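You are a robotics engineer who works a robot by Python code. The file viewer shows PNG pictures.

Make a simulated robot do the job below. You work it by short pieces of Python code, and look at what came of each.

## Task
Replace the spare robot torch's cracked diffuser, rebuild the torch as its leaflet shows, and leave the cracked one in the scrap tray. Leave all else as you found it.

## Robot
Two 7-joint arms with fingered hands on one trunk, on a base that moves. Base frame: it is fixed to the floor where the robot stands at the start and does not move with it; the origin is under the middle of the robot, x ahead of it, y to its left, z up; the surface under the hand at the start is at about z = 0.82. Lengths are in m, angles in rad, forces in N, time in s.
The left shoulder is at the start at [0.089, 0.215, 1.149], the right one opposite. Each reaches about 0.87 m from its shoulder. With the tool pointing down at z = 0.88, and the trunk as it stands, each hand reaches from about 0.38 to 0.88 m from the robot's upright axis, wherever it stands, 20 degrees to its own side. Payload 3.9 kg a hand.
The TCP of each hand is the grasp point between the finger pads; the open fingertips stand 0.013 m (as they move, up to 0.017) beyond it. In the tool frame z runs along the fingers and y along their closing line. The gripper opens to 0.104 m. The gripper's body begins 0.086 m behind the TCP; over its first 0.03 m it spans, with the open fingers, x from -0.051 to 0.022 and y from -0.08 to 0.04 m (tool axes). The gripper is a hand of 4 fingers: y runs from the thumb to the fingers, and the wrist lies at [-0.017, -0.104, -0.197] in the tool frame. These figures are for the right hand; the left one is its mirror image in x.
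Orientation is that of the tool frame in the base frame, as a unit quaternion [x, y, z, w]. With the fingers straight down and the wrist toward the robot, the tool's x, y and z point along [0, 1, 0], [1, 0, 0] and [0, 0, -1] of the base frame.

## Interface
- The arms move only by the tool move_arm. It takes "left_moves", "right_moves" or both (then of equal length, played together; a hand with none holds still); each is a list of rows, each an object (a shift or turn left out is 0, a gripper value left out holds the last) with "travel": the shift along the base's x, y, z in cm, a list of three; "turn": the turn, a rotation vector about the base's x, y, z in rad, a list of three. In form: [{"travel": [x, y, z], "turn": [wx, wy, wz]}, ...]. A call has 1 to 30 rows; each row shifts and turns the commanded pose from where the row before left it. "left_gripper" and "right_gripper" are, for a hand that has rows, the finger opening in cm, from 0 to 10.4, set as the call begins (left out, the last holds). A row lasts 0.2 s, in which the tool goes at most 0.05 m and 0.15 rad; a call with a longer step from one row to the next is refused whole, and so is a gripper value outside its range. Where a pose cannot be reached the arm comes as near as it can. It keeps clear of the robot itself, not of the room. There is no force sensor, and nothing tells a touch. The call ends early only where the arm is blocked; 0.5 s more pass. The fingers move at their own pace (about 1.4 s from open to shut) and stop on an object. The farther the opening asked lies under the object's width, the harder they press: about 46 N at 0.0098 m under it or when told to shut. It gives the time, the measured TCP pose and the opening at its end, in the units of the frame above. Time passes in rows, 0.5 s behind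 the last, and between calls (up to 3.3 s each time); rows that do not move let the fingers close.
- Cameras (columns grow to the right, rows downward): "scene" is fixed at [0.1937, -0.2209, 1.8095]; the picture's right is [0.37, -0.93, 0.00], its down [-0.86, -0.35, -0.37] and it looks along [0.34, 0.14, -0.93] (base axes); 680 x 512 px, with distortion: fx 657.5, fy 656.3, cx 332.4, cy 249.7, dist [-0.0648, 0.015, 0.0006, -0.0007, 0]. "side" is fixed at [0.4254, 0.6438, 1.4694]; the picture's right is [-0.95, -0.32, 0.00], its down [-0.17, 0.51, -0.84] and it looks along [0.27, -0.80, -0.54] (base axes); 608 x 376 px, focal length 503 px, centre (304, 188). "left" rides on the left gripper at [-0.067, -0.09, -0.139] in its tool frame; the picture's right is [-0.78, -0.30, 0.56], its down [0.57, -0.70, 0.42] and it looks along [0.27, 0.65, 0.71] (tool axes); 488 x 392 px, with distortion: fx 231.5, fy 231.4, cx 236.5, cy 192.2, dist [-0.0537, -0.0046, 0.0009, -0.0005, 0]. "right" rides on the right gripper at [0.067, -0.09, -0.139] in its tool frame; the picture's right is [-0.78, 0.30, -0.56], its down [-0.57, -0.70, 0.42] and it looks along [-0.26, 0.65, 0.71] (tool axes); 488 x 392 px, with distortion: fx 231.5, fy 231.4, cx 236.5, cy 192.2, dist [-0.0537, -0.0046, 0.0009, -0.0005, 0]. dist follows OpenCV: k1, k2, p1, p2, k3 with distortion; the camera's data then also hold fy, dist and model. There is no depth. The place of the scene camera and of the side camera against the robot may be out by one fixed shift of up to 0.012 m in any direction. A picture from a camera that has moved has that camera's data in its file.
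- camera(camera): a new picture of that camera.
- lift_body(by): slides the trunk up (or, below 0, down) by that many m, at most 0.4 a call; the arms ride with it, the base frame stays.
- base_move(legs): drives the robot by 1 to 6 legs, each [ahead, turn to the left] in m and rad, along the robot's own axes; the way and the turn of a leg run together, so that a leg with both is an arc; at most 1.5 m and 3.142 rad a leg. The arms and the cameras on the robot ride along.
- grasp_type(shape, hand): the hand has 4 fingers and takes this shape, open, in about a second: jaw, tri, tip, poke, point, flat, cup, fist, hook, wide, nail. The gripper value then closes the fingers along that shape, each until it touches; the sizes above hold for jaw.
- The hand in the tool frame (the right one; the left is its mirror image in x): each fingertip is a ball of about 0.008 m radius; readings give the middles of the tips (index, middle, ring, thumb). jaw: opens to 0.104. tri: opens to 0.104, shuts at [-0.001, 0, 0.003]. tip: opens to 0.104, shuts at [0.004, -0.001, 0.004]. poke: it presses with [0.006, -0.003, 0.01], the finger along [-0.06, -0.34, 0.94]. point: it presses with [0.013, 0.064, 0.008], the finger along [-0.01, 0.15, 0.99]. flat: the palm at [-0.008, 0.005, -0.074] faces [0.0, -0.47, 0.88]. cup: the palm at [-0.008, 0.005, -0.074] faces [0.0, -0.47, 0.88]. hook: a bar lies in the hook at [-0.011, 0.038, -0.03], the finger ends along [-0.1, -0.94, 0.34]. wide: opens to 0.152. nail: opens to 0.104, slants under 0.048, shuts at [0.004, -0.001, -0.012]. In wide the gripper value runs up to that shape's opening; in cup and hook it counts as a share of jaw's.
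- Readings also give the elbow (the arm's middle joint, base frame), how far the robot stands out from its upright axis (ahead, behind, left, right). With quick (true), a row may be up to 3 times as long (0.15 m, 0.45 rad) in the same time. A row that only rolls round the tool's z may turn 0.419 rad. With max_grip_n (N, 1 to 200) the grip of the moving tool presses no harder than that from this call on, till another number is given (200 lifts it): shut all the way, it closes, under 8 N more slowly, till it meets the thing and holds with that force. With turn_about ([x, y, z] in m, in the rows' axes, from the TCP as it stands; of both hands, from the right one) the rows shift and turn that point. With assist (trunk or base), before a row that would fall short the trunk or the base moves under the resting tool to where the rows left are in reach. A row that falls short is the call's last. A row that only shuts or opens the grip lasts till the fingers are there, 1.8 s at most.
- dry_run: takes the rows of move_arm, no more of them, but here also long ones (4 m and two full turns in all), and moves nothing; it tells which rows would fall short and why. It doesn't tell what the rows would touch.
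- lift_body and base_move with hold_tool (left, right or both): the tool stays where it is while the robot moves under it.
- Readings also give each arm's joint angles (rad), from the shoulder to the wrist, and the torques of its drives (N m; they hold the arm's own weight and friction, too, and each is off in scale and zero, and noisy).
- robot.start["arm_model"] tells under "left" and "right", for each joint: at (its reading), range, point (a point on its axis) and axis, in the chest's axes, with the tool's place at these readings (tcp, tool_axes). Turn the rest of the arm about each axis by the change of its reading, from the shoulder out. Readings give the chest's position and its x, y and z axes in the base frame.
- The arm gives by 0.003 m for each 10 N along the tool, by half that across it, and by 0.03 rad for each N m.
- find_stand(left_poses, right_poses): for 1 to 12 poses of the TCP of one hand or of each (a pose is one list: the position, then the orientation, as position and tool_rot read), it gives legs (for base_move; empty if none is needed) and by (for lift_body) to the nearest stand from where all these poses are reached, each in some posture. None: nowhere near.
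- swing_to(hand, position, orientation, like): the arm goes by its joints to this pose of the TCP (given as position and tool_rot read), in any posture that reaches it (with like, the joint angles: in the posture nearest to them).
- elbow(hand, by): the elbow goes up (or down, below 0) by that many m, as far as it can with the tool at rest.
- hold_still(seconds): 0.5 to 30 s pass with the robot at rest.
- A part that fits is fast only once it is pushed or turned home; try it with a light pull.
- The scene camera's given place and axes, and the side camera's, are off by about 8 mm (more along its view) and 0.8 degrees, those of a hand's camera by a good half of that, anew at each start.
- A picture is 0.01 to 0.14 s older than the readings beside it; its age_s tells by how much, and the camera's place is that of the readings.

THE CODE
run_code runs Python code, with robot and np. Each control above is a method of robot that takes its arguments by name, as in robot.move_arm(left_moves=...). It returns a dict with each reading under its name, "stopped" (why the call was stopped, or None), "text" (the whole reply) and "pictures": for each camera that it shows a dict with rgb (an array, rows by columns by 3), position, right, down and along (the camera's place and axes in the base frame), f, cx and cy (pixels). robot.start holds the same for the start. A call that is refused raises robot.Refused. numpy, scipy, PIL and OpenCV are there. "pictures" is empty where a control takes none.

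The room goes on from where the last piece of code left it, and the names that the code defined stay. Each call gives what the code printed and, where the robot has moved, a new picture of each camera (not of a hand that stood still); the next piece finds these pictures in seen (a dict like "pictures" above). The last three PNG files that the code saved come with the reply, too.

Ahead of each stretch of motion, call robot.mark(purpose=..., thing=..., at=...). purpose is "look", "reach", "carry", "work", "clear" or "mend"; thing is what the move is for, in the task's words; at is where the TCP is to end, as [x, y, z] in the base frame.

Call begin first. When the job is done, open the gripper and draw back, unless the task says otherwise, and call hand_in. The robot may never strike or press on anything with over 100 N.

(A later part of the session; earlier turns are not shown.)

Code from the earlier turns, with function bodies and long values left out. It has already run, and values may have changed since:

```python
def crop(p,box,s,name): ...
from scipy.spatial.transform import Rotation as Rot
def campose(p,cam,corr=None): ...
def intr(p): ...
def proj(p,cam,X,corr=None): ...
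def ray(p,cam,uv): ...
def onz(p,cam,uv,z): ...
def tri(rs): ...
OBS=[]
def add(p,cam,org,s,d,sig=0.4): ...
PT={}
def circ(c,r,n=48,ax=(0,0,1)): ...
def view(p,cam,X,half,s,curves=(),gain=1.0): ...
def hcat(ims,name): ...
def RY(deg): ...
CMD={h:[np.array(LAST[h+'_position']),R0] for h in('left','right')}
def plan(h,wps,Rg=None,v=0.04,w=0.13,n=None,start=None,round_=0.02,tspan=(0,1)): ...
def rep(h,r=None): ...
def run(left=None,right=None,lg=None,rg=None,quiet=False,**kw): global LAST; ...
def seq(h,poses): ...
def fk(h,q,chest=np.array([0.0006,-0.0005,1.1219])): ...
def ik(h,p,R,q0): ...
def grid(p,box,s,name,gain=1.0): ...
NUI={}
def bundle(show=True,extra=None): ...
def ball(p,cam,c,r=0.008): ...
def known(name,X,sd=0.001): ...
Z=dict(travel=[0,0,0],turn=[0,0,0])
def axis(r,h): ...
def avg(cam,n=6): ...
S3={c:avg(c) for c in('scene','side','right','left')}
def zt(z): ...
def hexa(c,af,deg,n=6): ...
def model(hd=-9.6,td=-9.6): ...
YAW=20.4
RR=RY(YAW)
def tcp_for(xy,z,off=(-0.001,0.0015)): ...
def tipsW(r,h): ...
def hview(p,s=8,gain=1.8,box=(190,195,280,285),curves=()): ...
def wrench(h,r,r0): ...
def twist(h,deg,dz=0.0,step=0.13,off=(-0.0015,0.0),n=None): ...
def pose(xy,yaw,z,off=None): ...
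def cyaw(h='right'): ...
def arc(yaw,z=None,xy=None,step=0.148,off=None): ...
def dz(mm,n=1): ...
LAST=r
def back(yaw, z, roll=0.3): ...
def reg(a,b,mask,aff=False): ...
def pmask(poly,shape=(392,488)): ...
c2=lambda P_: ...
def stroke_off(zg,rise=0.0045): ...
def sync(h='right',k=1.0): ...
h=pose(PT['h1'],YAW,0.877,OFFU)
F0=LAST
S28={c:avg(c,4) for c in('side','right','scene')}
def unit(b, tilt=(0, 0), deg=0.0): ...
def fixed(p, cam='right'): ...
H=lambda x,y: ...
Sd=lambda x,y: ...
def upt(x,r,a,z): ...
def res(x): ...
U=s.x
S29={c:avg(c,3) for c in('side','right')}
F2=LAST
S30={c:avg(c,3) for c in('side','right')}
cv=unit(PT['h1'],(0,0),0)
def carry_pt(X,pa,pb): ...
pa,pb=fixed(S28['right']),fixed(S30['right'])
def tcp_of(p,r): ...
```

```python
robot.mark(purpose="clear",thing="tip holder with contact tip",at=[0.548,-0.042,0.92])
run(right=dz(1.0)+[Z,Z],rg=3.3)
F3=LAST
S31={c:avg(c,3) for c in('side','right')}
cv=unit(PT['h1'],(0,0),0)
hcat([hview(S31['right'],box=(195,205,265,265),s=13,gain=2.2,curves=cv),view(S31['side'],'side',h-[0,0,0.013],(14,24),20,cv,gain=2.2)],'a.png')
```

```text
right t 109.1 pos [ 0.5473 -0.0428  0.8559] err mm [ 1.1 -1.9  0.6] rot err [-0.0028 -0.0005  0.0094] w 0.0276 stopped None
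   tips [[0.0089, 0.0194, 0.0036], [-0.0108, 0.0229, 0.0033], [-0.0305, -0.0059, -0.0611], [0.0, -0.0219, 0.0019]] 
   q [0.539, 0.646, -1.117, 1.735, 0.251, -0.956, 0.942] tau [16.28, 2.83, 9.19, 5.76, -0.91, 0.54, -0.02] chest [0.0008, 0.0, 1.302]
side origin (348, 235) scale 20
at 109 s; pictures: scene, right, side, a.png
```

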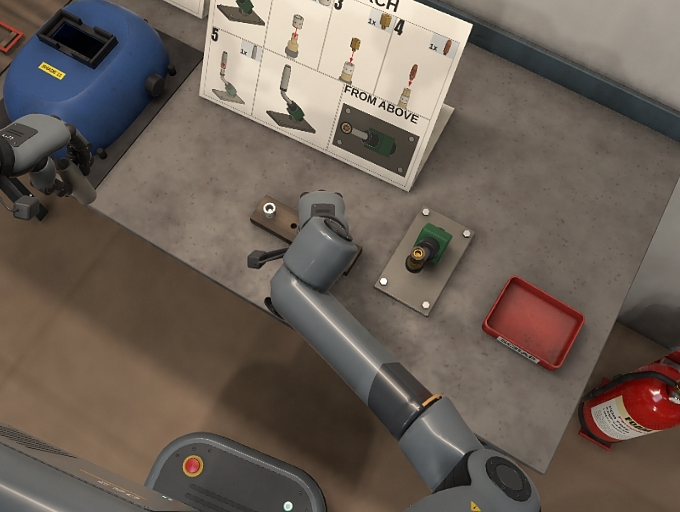

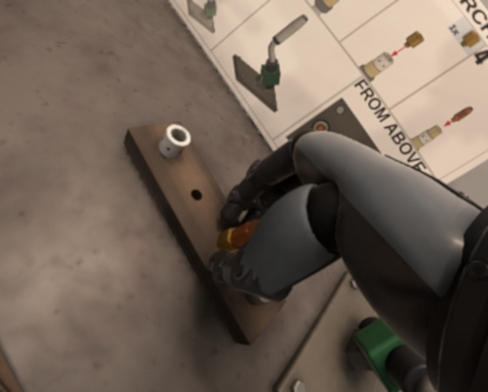

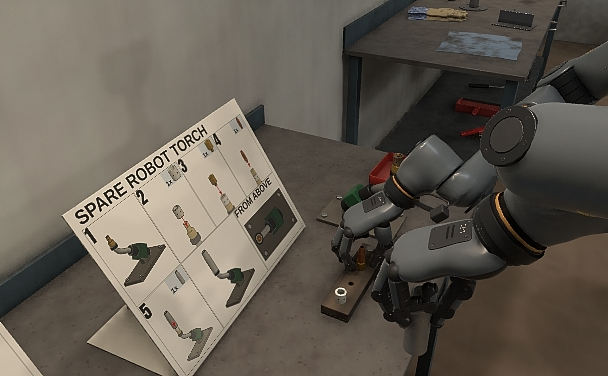

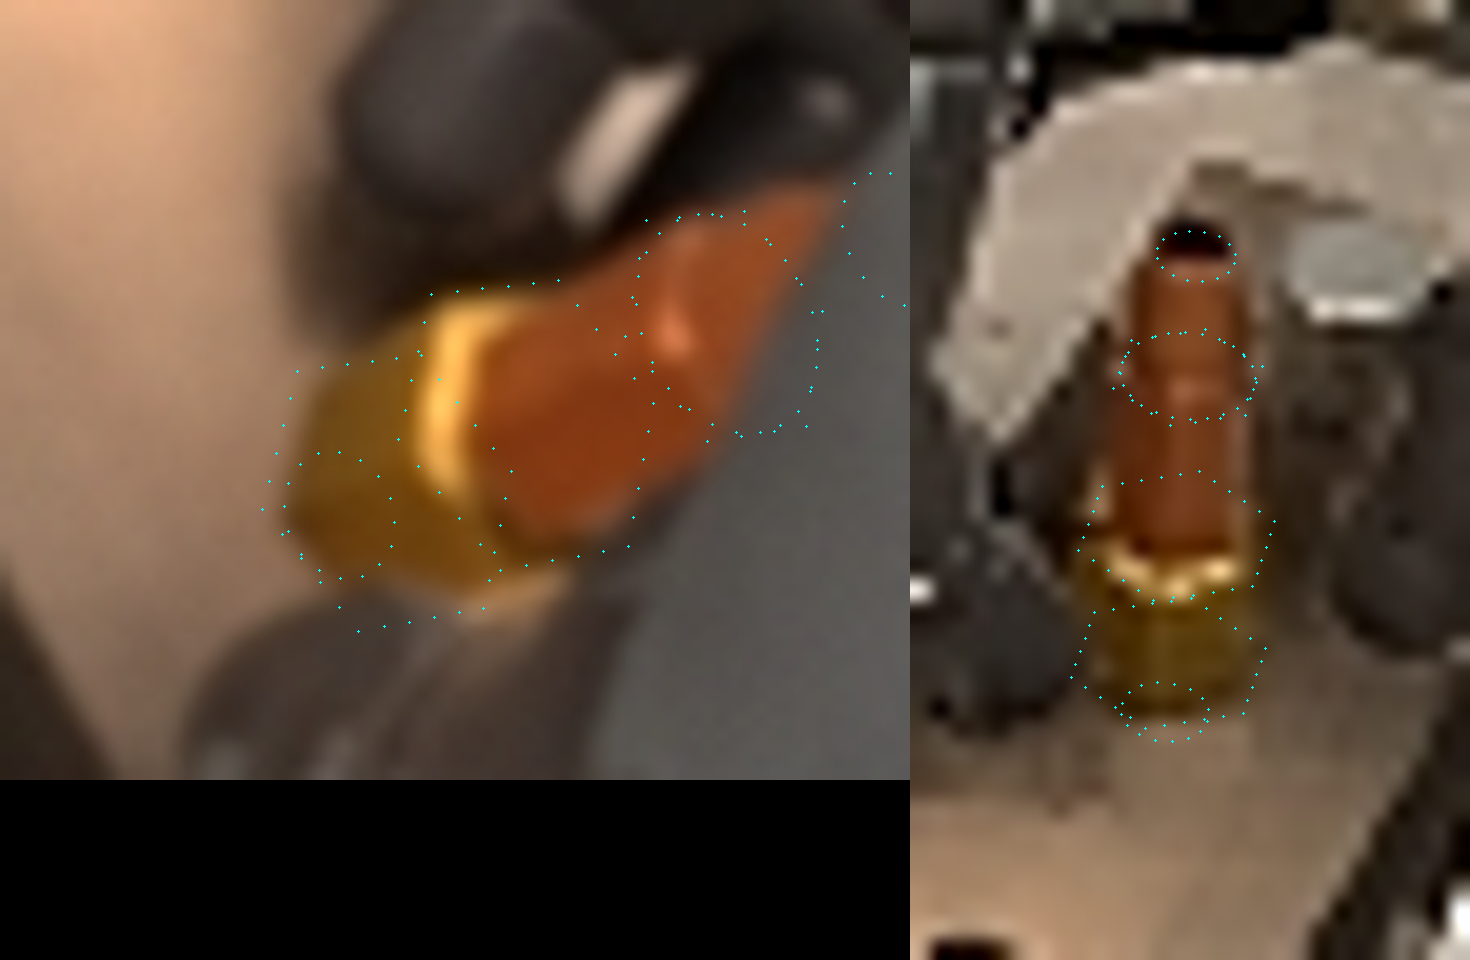

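```python
CMD['right'][0]=CMD['right'][0]+[0.0007,-0.001,0.0005]
AX=PT['tip'][:2].copy(); AXc=AX.copy()
c=CMD['right'][0].copy(); g=pose(AX,YAW,0.9905,np.array([-0.0015,0.0008,0]))
robot.mark(purpose="reach",thing="cracked diffuser",at=g.tolist())
r1=plan('right',[c+[0,0,0.11],np.r_[g[0]+0.005,g[1]+0.08,1.04],g+[0,0,0.05],g+[0,0,0.012]],v=0.035,round_=0.05)
r2=plan('right',[g],n=2,start=[g+[0,0,0.012],RR])
run(right=r1+r2,rg=3.3)
G0=LAST
S32={c:avg(c,3) for c in('side','right','scene')}
print(Rot.from_quat(LAST['right_tool_rot']).inv().apply(zt(0.9945)-LAST['right_position']))
cv=[circ(zt(0.9945),0.009,24),circ(zt(0.9745),0.010,24)]
hcat([hview(S32['right'],box=(190,195,270,275),s=10,gain=1.8,curves=cv),view(S32['side'],'side',zt(0.99),(20,22),18,cv,gain=2.0)],'a.png')
cv=unit(PT['h1'],(0,0),0)
hcat([view(S32[c],c,PT['h1']+[0,0,0.024],(14,20),20,cv,gain=1.5) for c in('scene','side')],'b.png')
```

```text
right t 112.3 pos [ 0.5202 -0.205   0.9906] err mm [-0.3 -0.4  0.1] rot err [-0.0028 -0.0005  0.0094] w 0.0333 stopped None
   tips [[0.0092, 0.024, 0.0036], [-0.011, 0.024, 0.0035], [-0.0305, -0.0072, -0.0535], [-0.0008, -0.0254, 0.0031]] 
   q [0.346, 1.237, -0.717, 2.224, 0.691, -0.955, 0.731] tau [12.7, 10.19, 10.43, 3.48, -0.91, 0.64, 0.04] chest [0.0001, 0.001, 1.3043]
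[-0.0012  0.0012 -0.0039]
side origin (378, 135) scale 18
scene origin (302, 213) scale 20
side origin (347, 238) scale 20
at 112 s; pictures: scene, right, side, a.png, b.png
```

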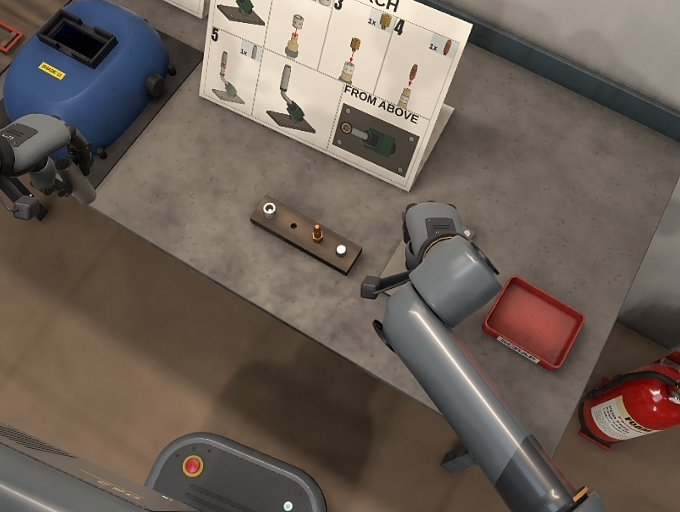

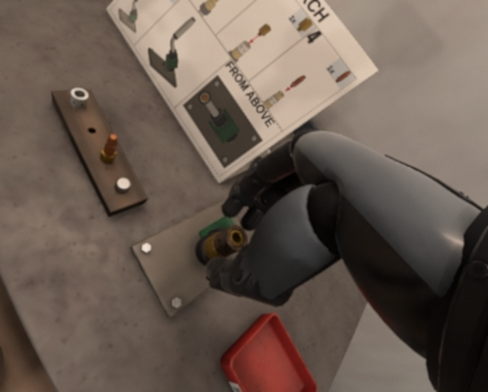

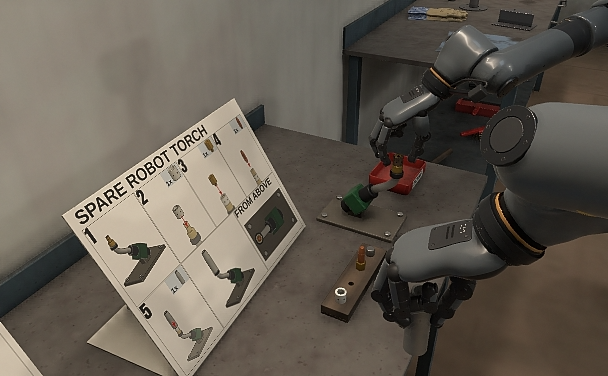

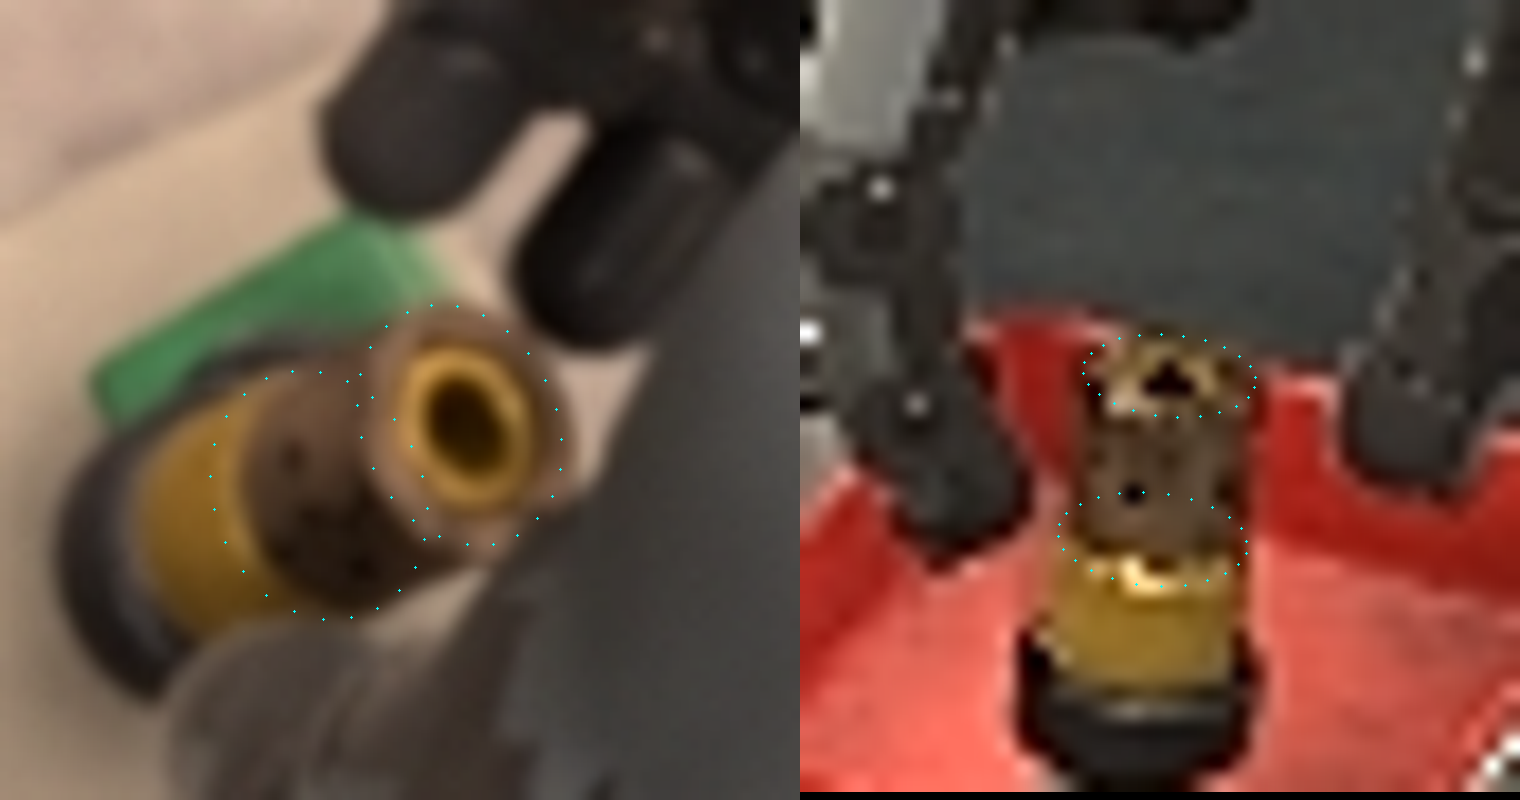

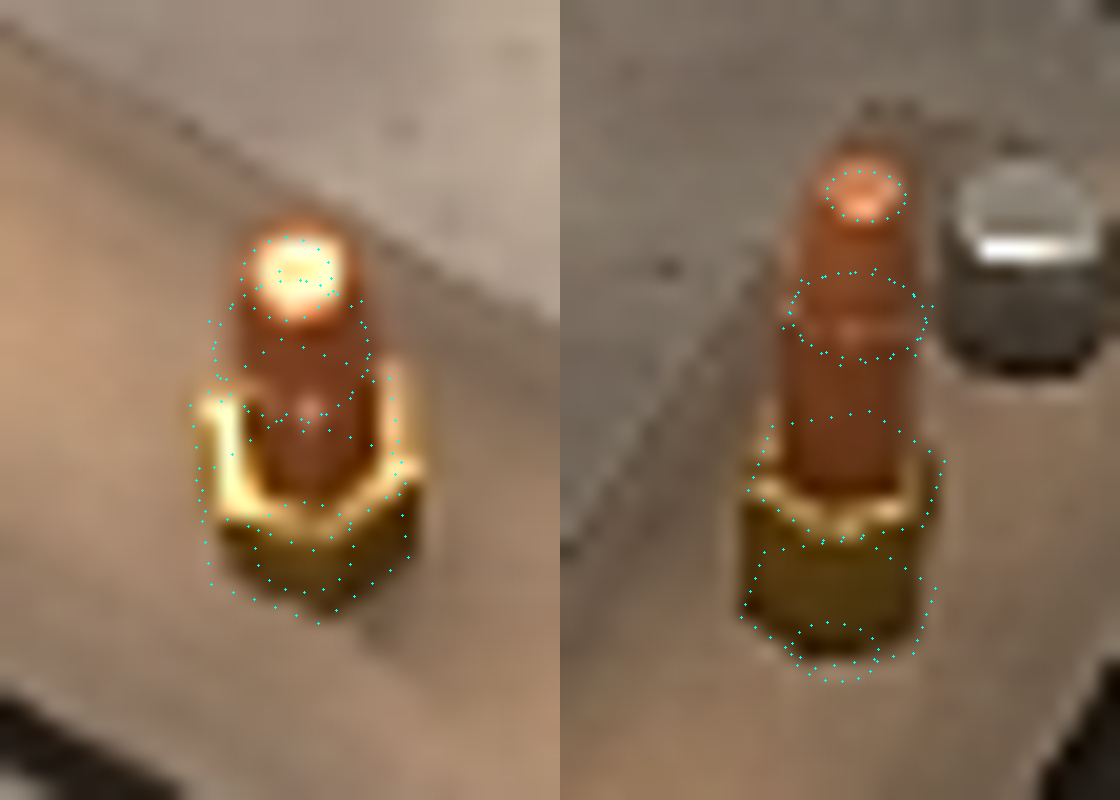

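```python
run(right=[Z],rg=0,max_grip_n=12)
G1=LAST; axis(LAST,'right'); p33=avg('right',3)
DIF_G=CMD['right'][0].copy()
robot.mark(purpose="carry",thing="cracked diffuser",at=[0.542,-0.40,0.845])
run(right=plan('right',[DIF_G+[0,0,0.03]],n=5))
G2=LAST; wrench('right',G2,G0)
S34={c:avg(c,3) for c in('side','right','scene')}
hcat([hview(p33,box=(190,195,270,275),s=7),hview(S34['right'],box=(190,195,270,275),s=7),view(S34['side'],'side',zt(1.0),(20,26),12,gain=2.0)],'a.png')
grid(S34['scene'],(470,265,600,380),9,'b.png',1.3)
grid(S3['side'],(310,140,440,330),7,'c.png',1.6)
```

```text
right t 114.0 pos [ 0.5205 -0.205   0.9908] err mm [-0.  -0.4  0.3] rot err [-0.0011 -0.0016  0.0094] w 0.0129 stopped None
   tips [[0.0081, 0.0114, 0.0042], [-0.0108, 0.0123, 0.0049], [-0.0298, -0.0073, -0.0589], [-0.0004, -0.0165, 0.0019]] 
   q [0.346, 1.237, -0.717, 2.224, 0.691, -0.953, 0.731] tau [12.51, 10.85, 10.26, 3.72, -0.75, 0.44, -0.03] chest [0.0003, 0.0012, 1.3043]
axis in tool [-0.002  -0.0008  0.0037] dia 0.0156 base [ 0.5205 -0.2071  0.9871]
right t 116.1 pos [ 0.5205 -0.2031  1.0196] err mm [-0.   1.5 -0.9] rot err [-0.0028 -0.0005  0.0094] w 0.0124 stopped None
   tips [[0.0081, 0.0117, 0.0039], [-0.0108, 0.0123, 0.0049], [-0.0296, -0.0059, -0.0643], [-0.0004, -0.0165, 0.0019]] 
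   q [0.375, 1.278, -0.674, 2.269, 0.764, -0.998, 0.735] tau [13.16, 10.37, 10.52, 2.71, -0.93, 0.54, 0.03] chest [-0.0, 0.001, 1.3043]
force by hand on thing [ 0.9 -0.5 -0.8] dtau [ 0.46  0.18  0.09 -0.77 -0.02 -0.1  -0.01]
side origin (378, 127) scale 12
at 116 s; pictures: scene, right, side, a.png, b.png, c.png
```

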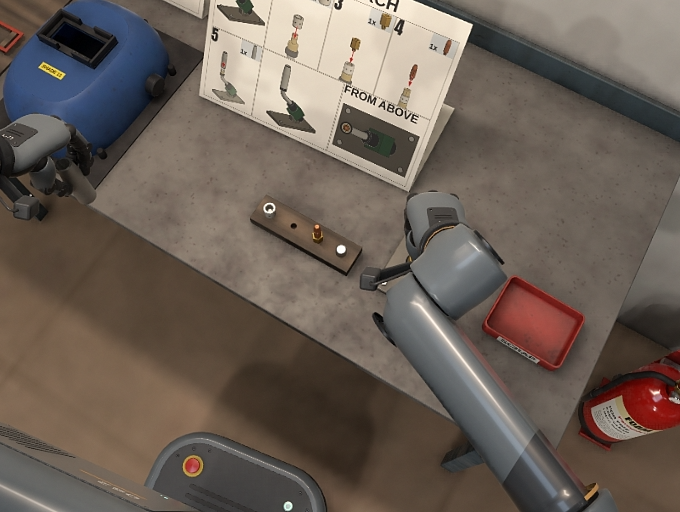

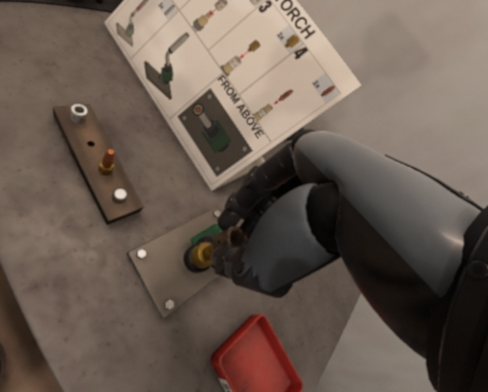

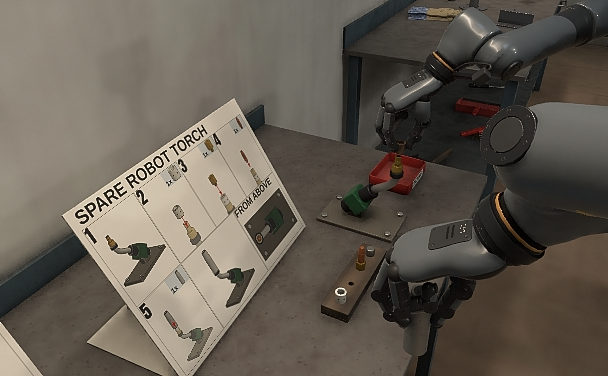

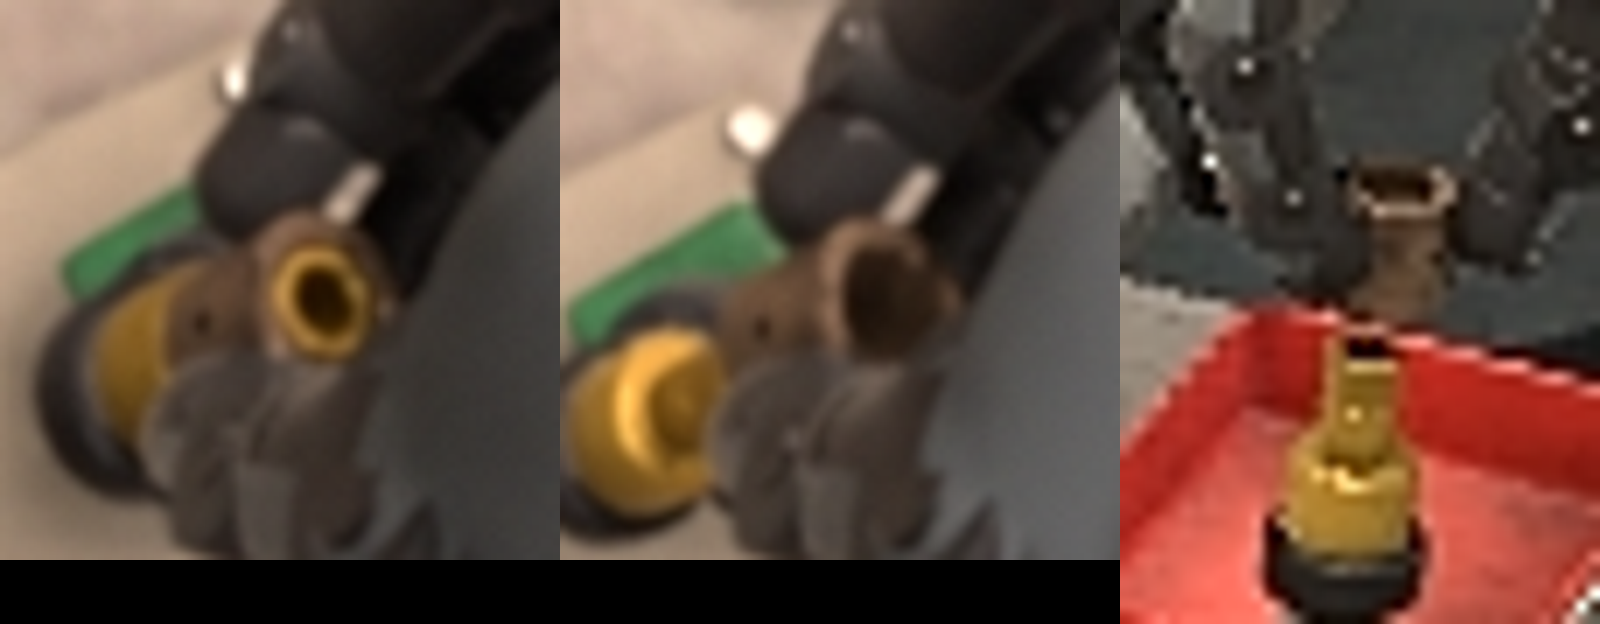

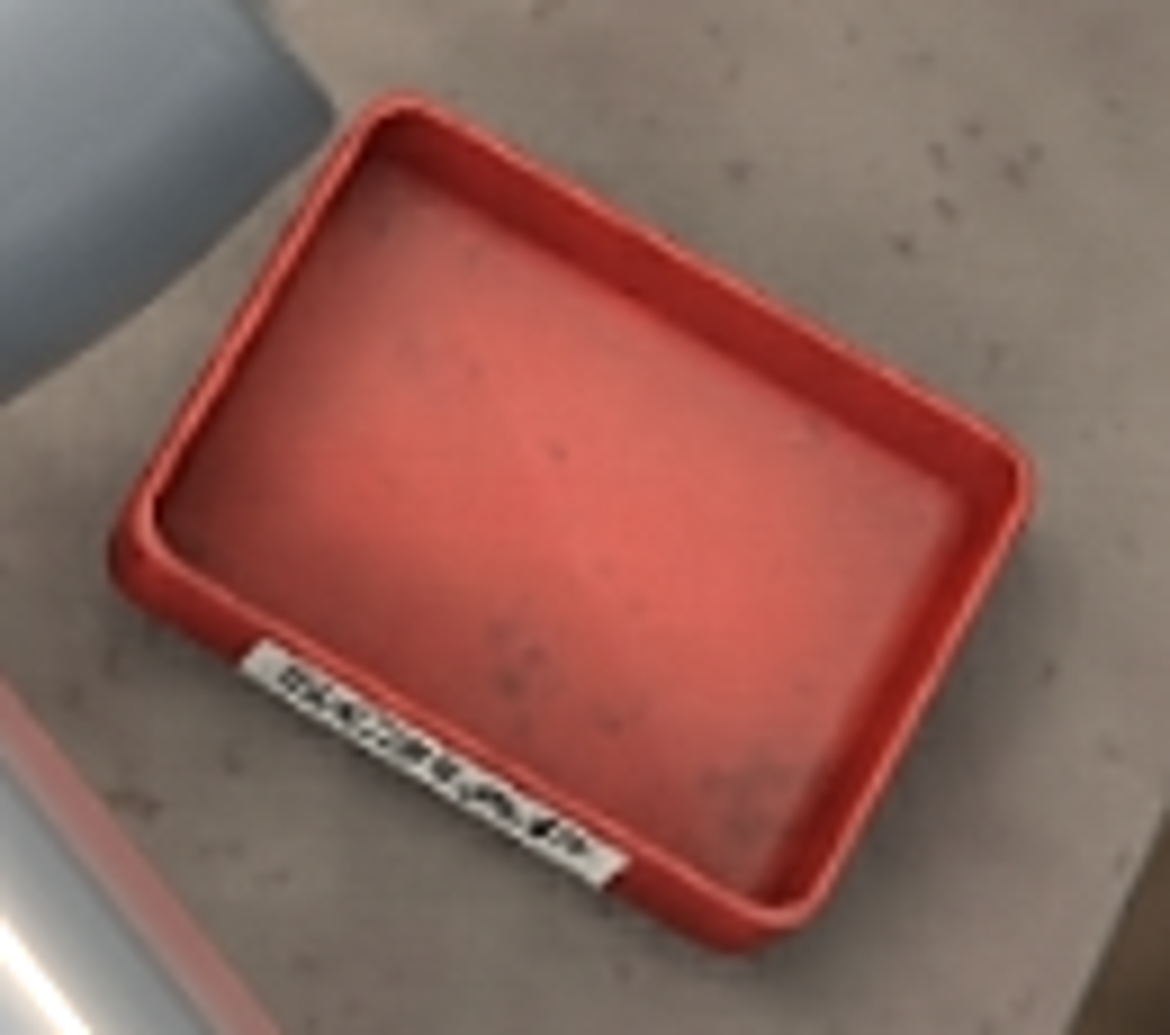

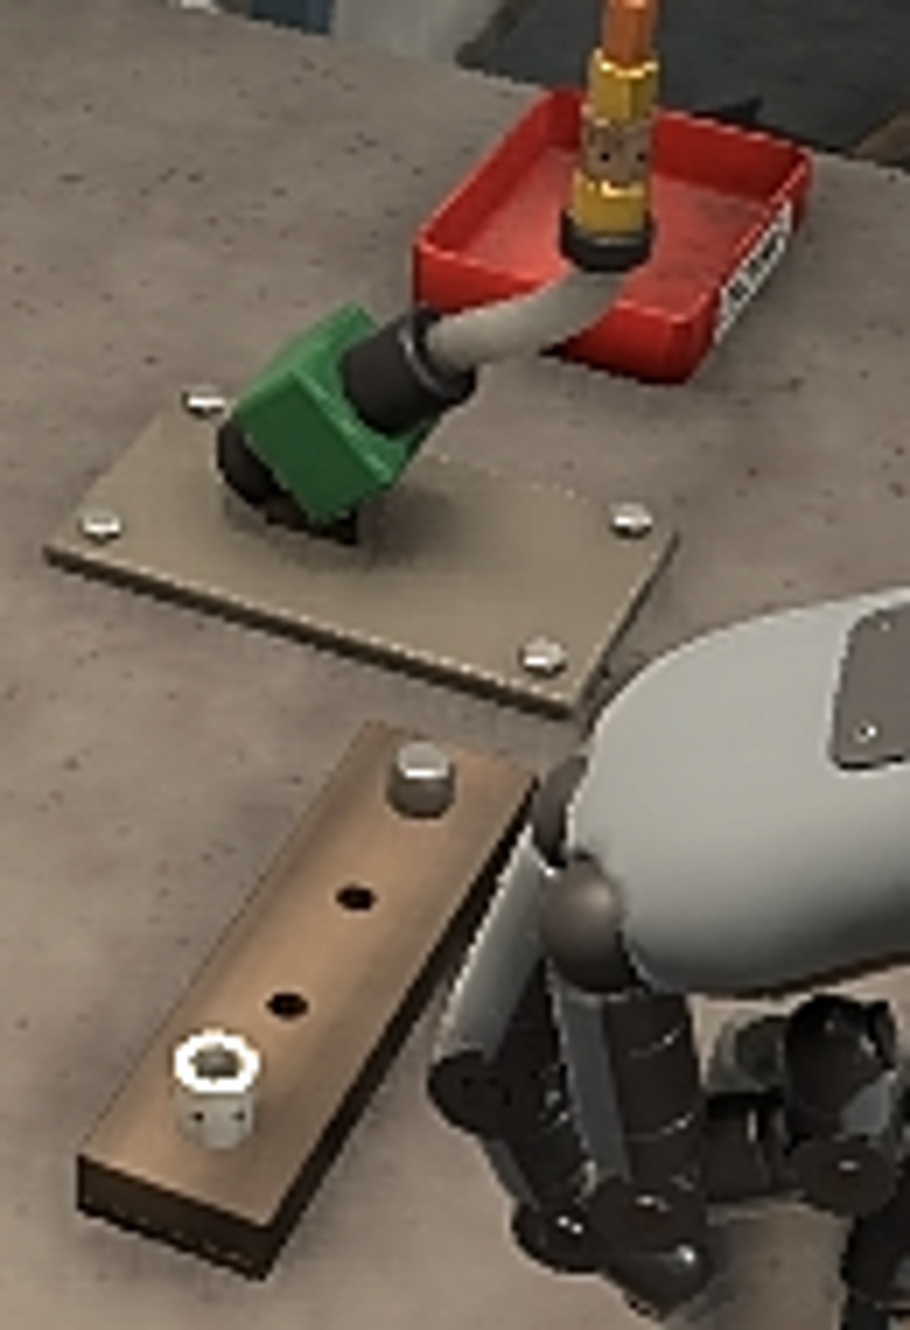

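```python
sc=lambda x,y:ray(S34['scene'],'scene',(470+x/9-.5,265+y/9-.5)); sd=lambda x,y:ray(S3['side'],'side',(310+x/7-.5,140+y/7-.5))
cs=[tri([sc(*a),sd(*b)]) for a,b in[((395,100),(420,245)),((145,525),(695,318)),((790,917),(808,158)),((1025,470),(556,93))]]
print(np.array(cs),np.mean(cs,0))
print('floor corner',tri([sc(955,497),sd(548,148)]),'outer foot',tri([sc(112,572),sd(682,378)]))
top=onz(S3['side'],'side',(310+80/7-.5,140+1157/7-.5),0.8419); 
for z in(0.82,0.822,0.824,0.826): print(z,(proj(S3['side'],'side',np.r_[top[:2],z])-[310,140]+.5)*7)
TR=np.mean(cs,0)
t=np.r_[TR[:2],0.846]
rows=plan('right',[np.r_[t[0]-0.005,t[1]+0.04,1.0],t+[0,0,0.05],t+[0,0,0.008]],RY(50),round_=0.06,v=0.035,tspan=(0.05,0.85))
print(robot.dry_run(right_moves=rows)['text'])
```

```text
[[ 0.6006 -0.3558  0.8507]
 [ 0.5082 -0.3365  0.8524]
 [ 0.4855 -0.4575  0.8487]
 [ 0.5764 -0.476   0.8493]] [ 0.5427 -0.4064  0.8503]
floor corner [ 0.5762 -0.4711  0.8289] outer foot [ 0.5084 -0.3368  0.8279]
0.82 [  79.1995 1221.5558]
0.822 [  79.2717 1215.7347]
0.824 [  79.344  1209.8988]
0.826 [  79.4166 1204.048 ]
every row is in reach
right fingertips at the last pose, as now bent (base frame): [[0.543, -0.392, 0.85], [0.558, -0.403, 0.85], [0.562, -0.428, 0.918], [0.532, -0.418, 0.852]]
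at 116 s; pictures: scene, side
```

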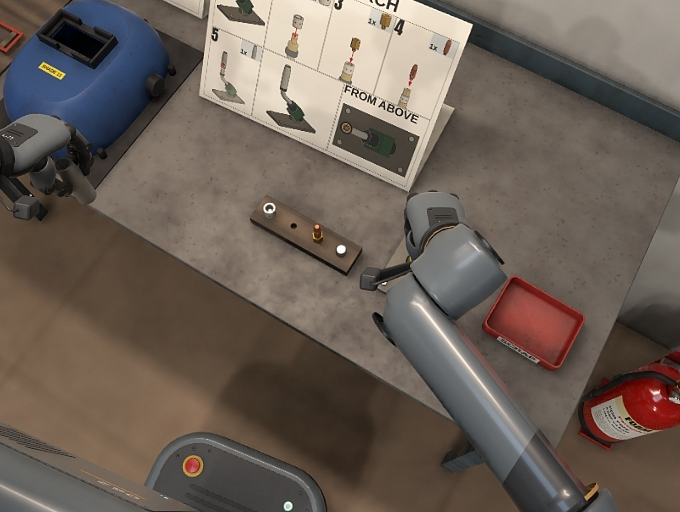

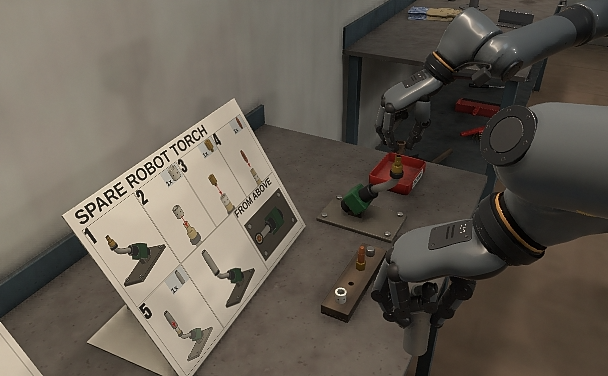

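```python
t=np.r_[TR[:2],0.8445]
robot.mark(purpose="carry",thing="cracked diffuser",at=t.tolist())
rows=plan('right',[np.r_[t[0]-0.005,t[1]+0.02,1.022],t+[0,0,0.05],t+[0,0,0.008]],RY(50),round_=0.08,v=0.038,tspan=(0.1,0.85))
rows+=plan('right',[t],n=2,start=[t+[0,0,0.008],RY(50)])
run(right=rows)
H0=LAST
S35={c:avg(c,2) for c in('side','right','scene')}
hcat([hview(S35['right'],box=(150,170,290,310),s=5),view(S35['side'],'side',t,(30,26),12,gain=2.0)],'a.png')
```

```text
right t 119.2 pos [ 0.5412 -0.4042  0.8449] err mm [-1.5  2.2  0.4] rot err [0.0021 0.0056 0.0066] w 0.0112 stopped None
   tips [[0.0081, 0.0117, 0.0039], [-0.0108, 0.0123, 0.0049], [-0.0296, -0.0059, -0.0643], [0.0, -0.0159, 0.0029]] 
   q [0.335, 1.131, -0.607, 1.391, 1.765, -0.831, -0.997] tau [15.36, 17.55, 10.44, 2.59, -0.28, 0.48, 0.03] chest [-0.0002, 0.0005, 1.3042]
side origin (368, 144) scale 12
at 119 s; pictures: scene, right, side, a.png
```

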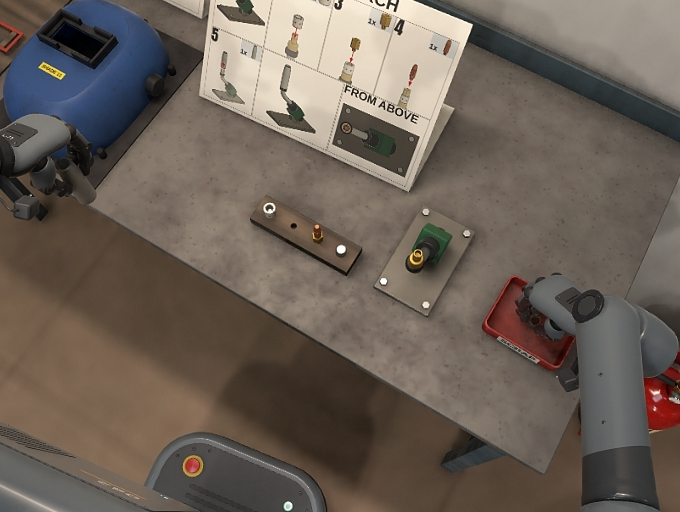

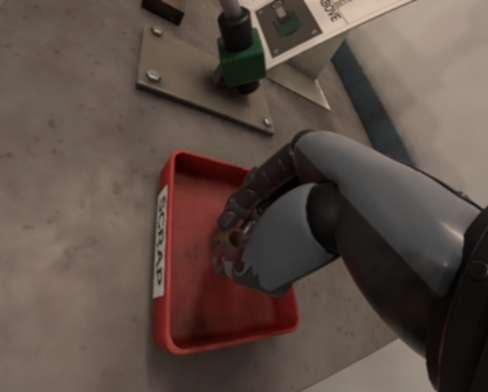

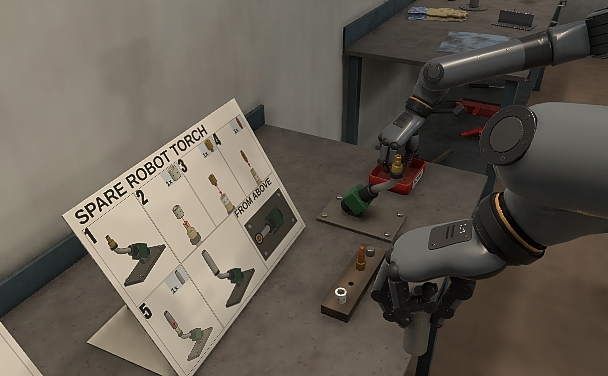

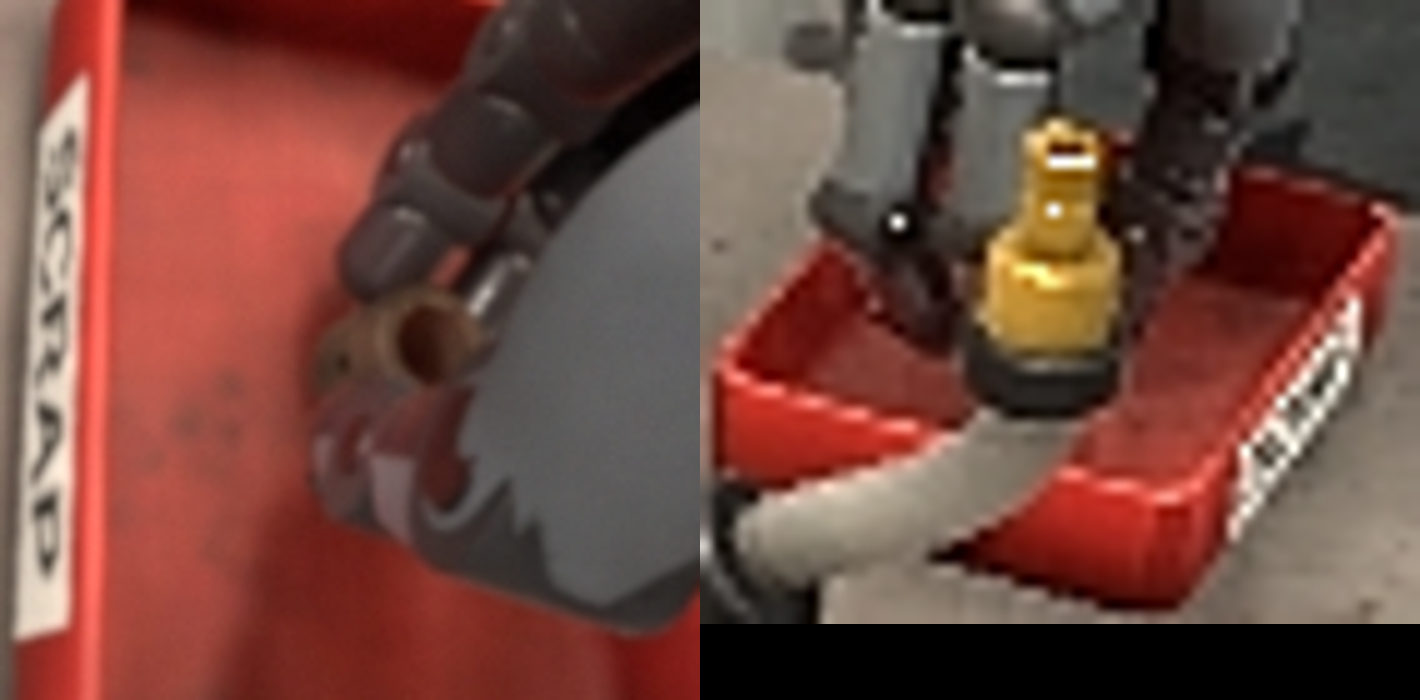

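```python
robot.mark(purpose="clear",thing="cracked diffuser",at=(t+[0,0,0.06]).tolist())
run(right=dz(-1.5)+[Z,Z,Z],rg=3.3,max_grip_n=20)
c=CMD['right'][0].copy(); OFD=np.array([-0.0016,0.0003,0]); g=pose(PT['dif'],YAW,0.8575,OFD)
robot.mark(purpose="reach",thing="new diffuser",at=g.tolist())
r1=plan('right',[c+[0,0,0.205],np.r_[g[0]-0.005,g[1]-0.06,1.045],g+[0,0,0.08],g+[0,0,0.028]],RR,v=0.042,round_=0.09,tspan=(0.1,0.7))
print(robot.dry_run(right_moves=r1)['text'].split('\n')[0])
run(right=r1)
H1=LAST
S36={c:avg(c,3) for c in('side','right','scene')}
cv=[circ(PT['dif'],0.009,24),circ(PT['dif']-[0,0,0.019],0.009,24)]
hcat([hview(S36['right'],box=(180,200,260,280),s=10,gain=1.3,curves=cv),view(S36['side'],'side',PT['dif']+[0,0,0.005],(22,22),18,cv,gain=1.6)],'a.png')
hcat([view(S36['scene'],'scene',t,(60,50),8,gain=1.4)],'b.png')
```

```text
right t 120.4 pos [ 0.5426 -0.4053  0.8439] err mm [-0.1  1.1  0.9] rot err [0.0021 0.0056 0.0066] w 0.0295 stopped None
   tips [[0.0091, 0.024, 0.0045], [-0.0109, 0.0238, 0.0056], [-0.0301, -0.0071, -0.0566], [-0.0006, -0.0255, 0.0031]] 
   q [0.337, 1.127, -0.607, 1.388, 1.765, -0.831, -0.998] tau [15.19, 17.37, 10.22, 2.15, -0.26, 0.46, 0.01] chest [-0.0002, 0.0005, 1.3042]
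every row is in reach
right t 124.9 pos [0.5634 0.0469 0.8843] err mm [ 0.2 -0.  -1.2] rot err [-0.0033  0.0023  0.0066] w 0.0329 stopped None
   tips [[0.0091, 0.024, 0.0045], [-0.0107, 0.0246, 0.0036], [-0.0298, -0.007, -0.0541], [-0.0005, -0.0246, 0.0028]] 
   q [0.742, 0.457, -1.218, 1.602, 0.297, -1.058, 1.051] tau [18.03, 1.23, 9.64, 5.2, -0.98, 0.55, 0.01] chest [0.0009, -0.0005, 1.2999]
side origin (318, 267) scale 18
scene origin (474, 271) scale 8
at 125 s; pictures: scene, right, side, a.png, b.png
```

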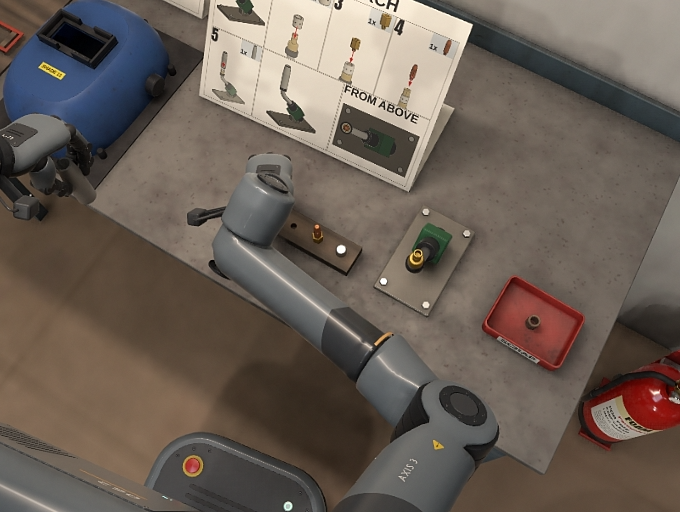

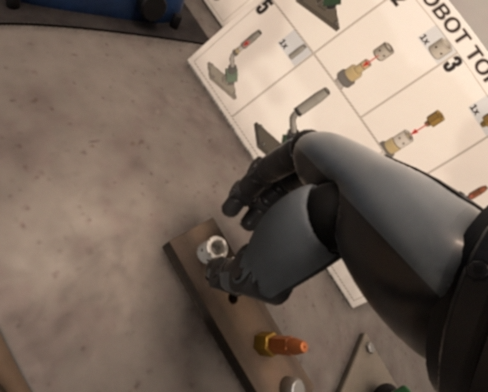

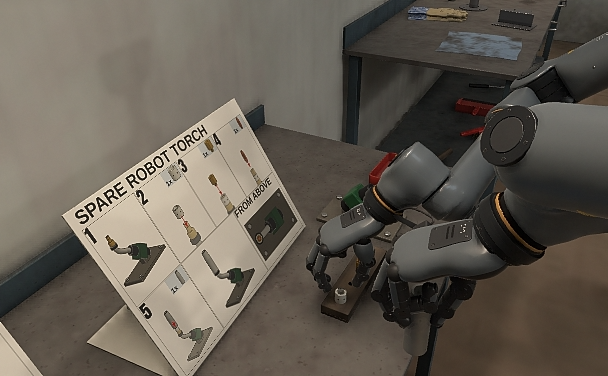

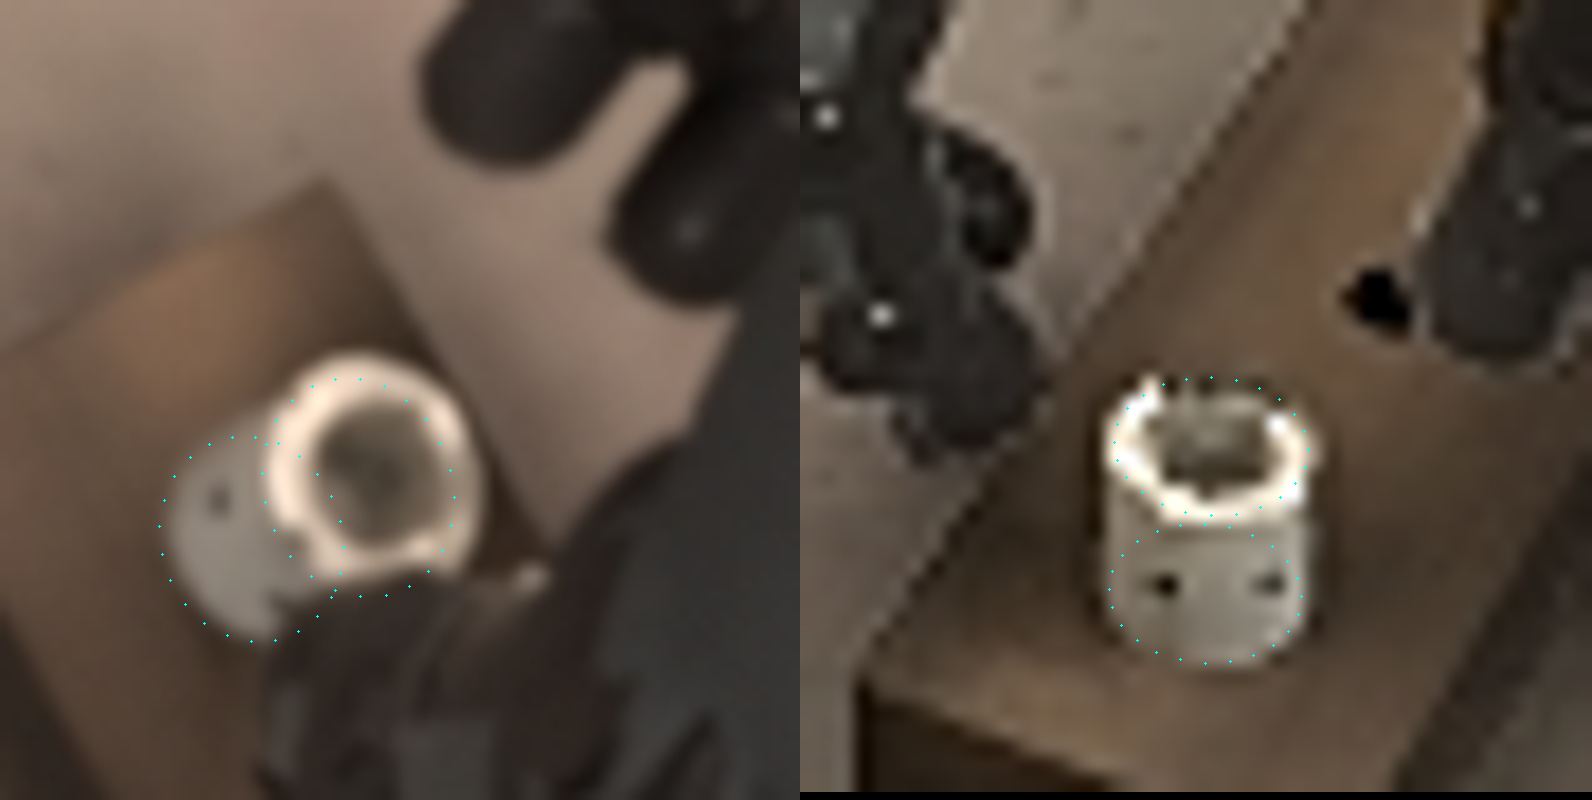

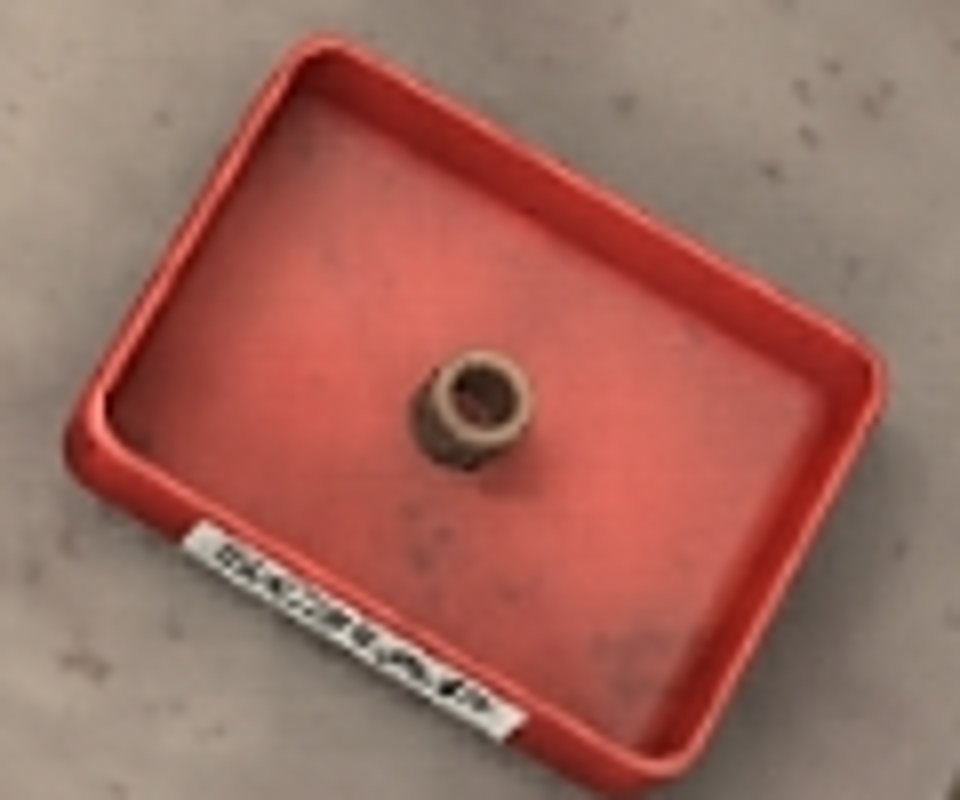

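```python
grid(S36['right'],(190,225,400,392),6,'a.png',1.5)
add(S32['scene'],'scene',(302,213),20,dict(utip=(300,272)),0.3); add(S32['side'],'side',(347,238),20,dict(utip=(303,190)),0.3)
PT['utip']=tri([ray(o[0],o[1],o[3]) for o in OBS if o[2]=='utip']); print(PT['utip'])
for n in('dif','h2','peg','FL','utip'): print(n,(proj(S36['right'],'right',PT[n])-[190,225]+0.5)*6)
cv=[circ(zt(0.9945),0.0055,24),circ(zt(0.9745),0.010,24)]
hcat([view(S36['scene'],'scene',zt(0.985),(14,16),24,cv,gain=1.2),view(S35['side'],'side',zt(0.985),(14,16),24,cv,gain=1.5)],'b.png')
```

```text
[ 0.55   -0.0439  0.8898]
dif [156.3597 141.4956]
h2 [250.313  440.3077]
peg [639.3567 996.1549]
FL [1075.5201  733.1626]
utip [669.7691 733.9351]
scene origin (403, 239) scale 24
side origin (384, 144) scale 24
at 125 s; pictures: a.png, b.png
```

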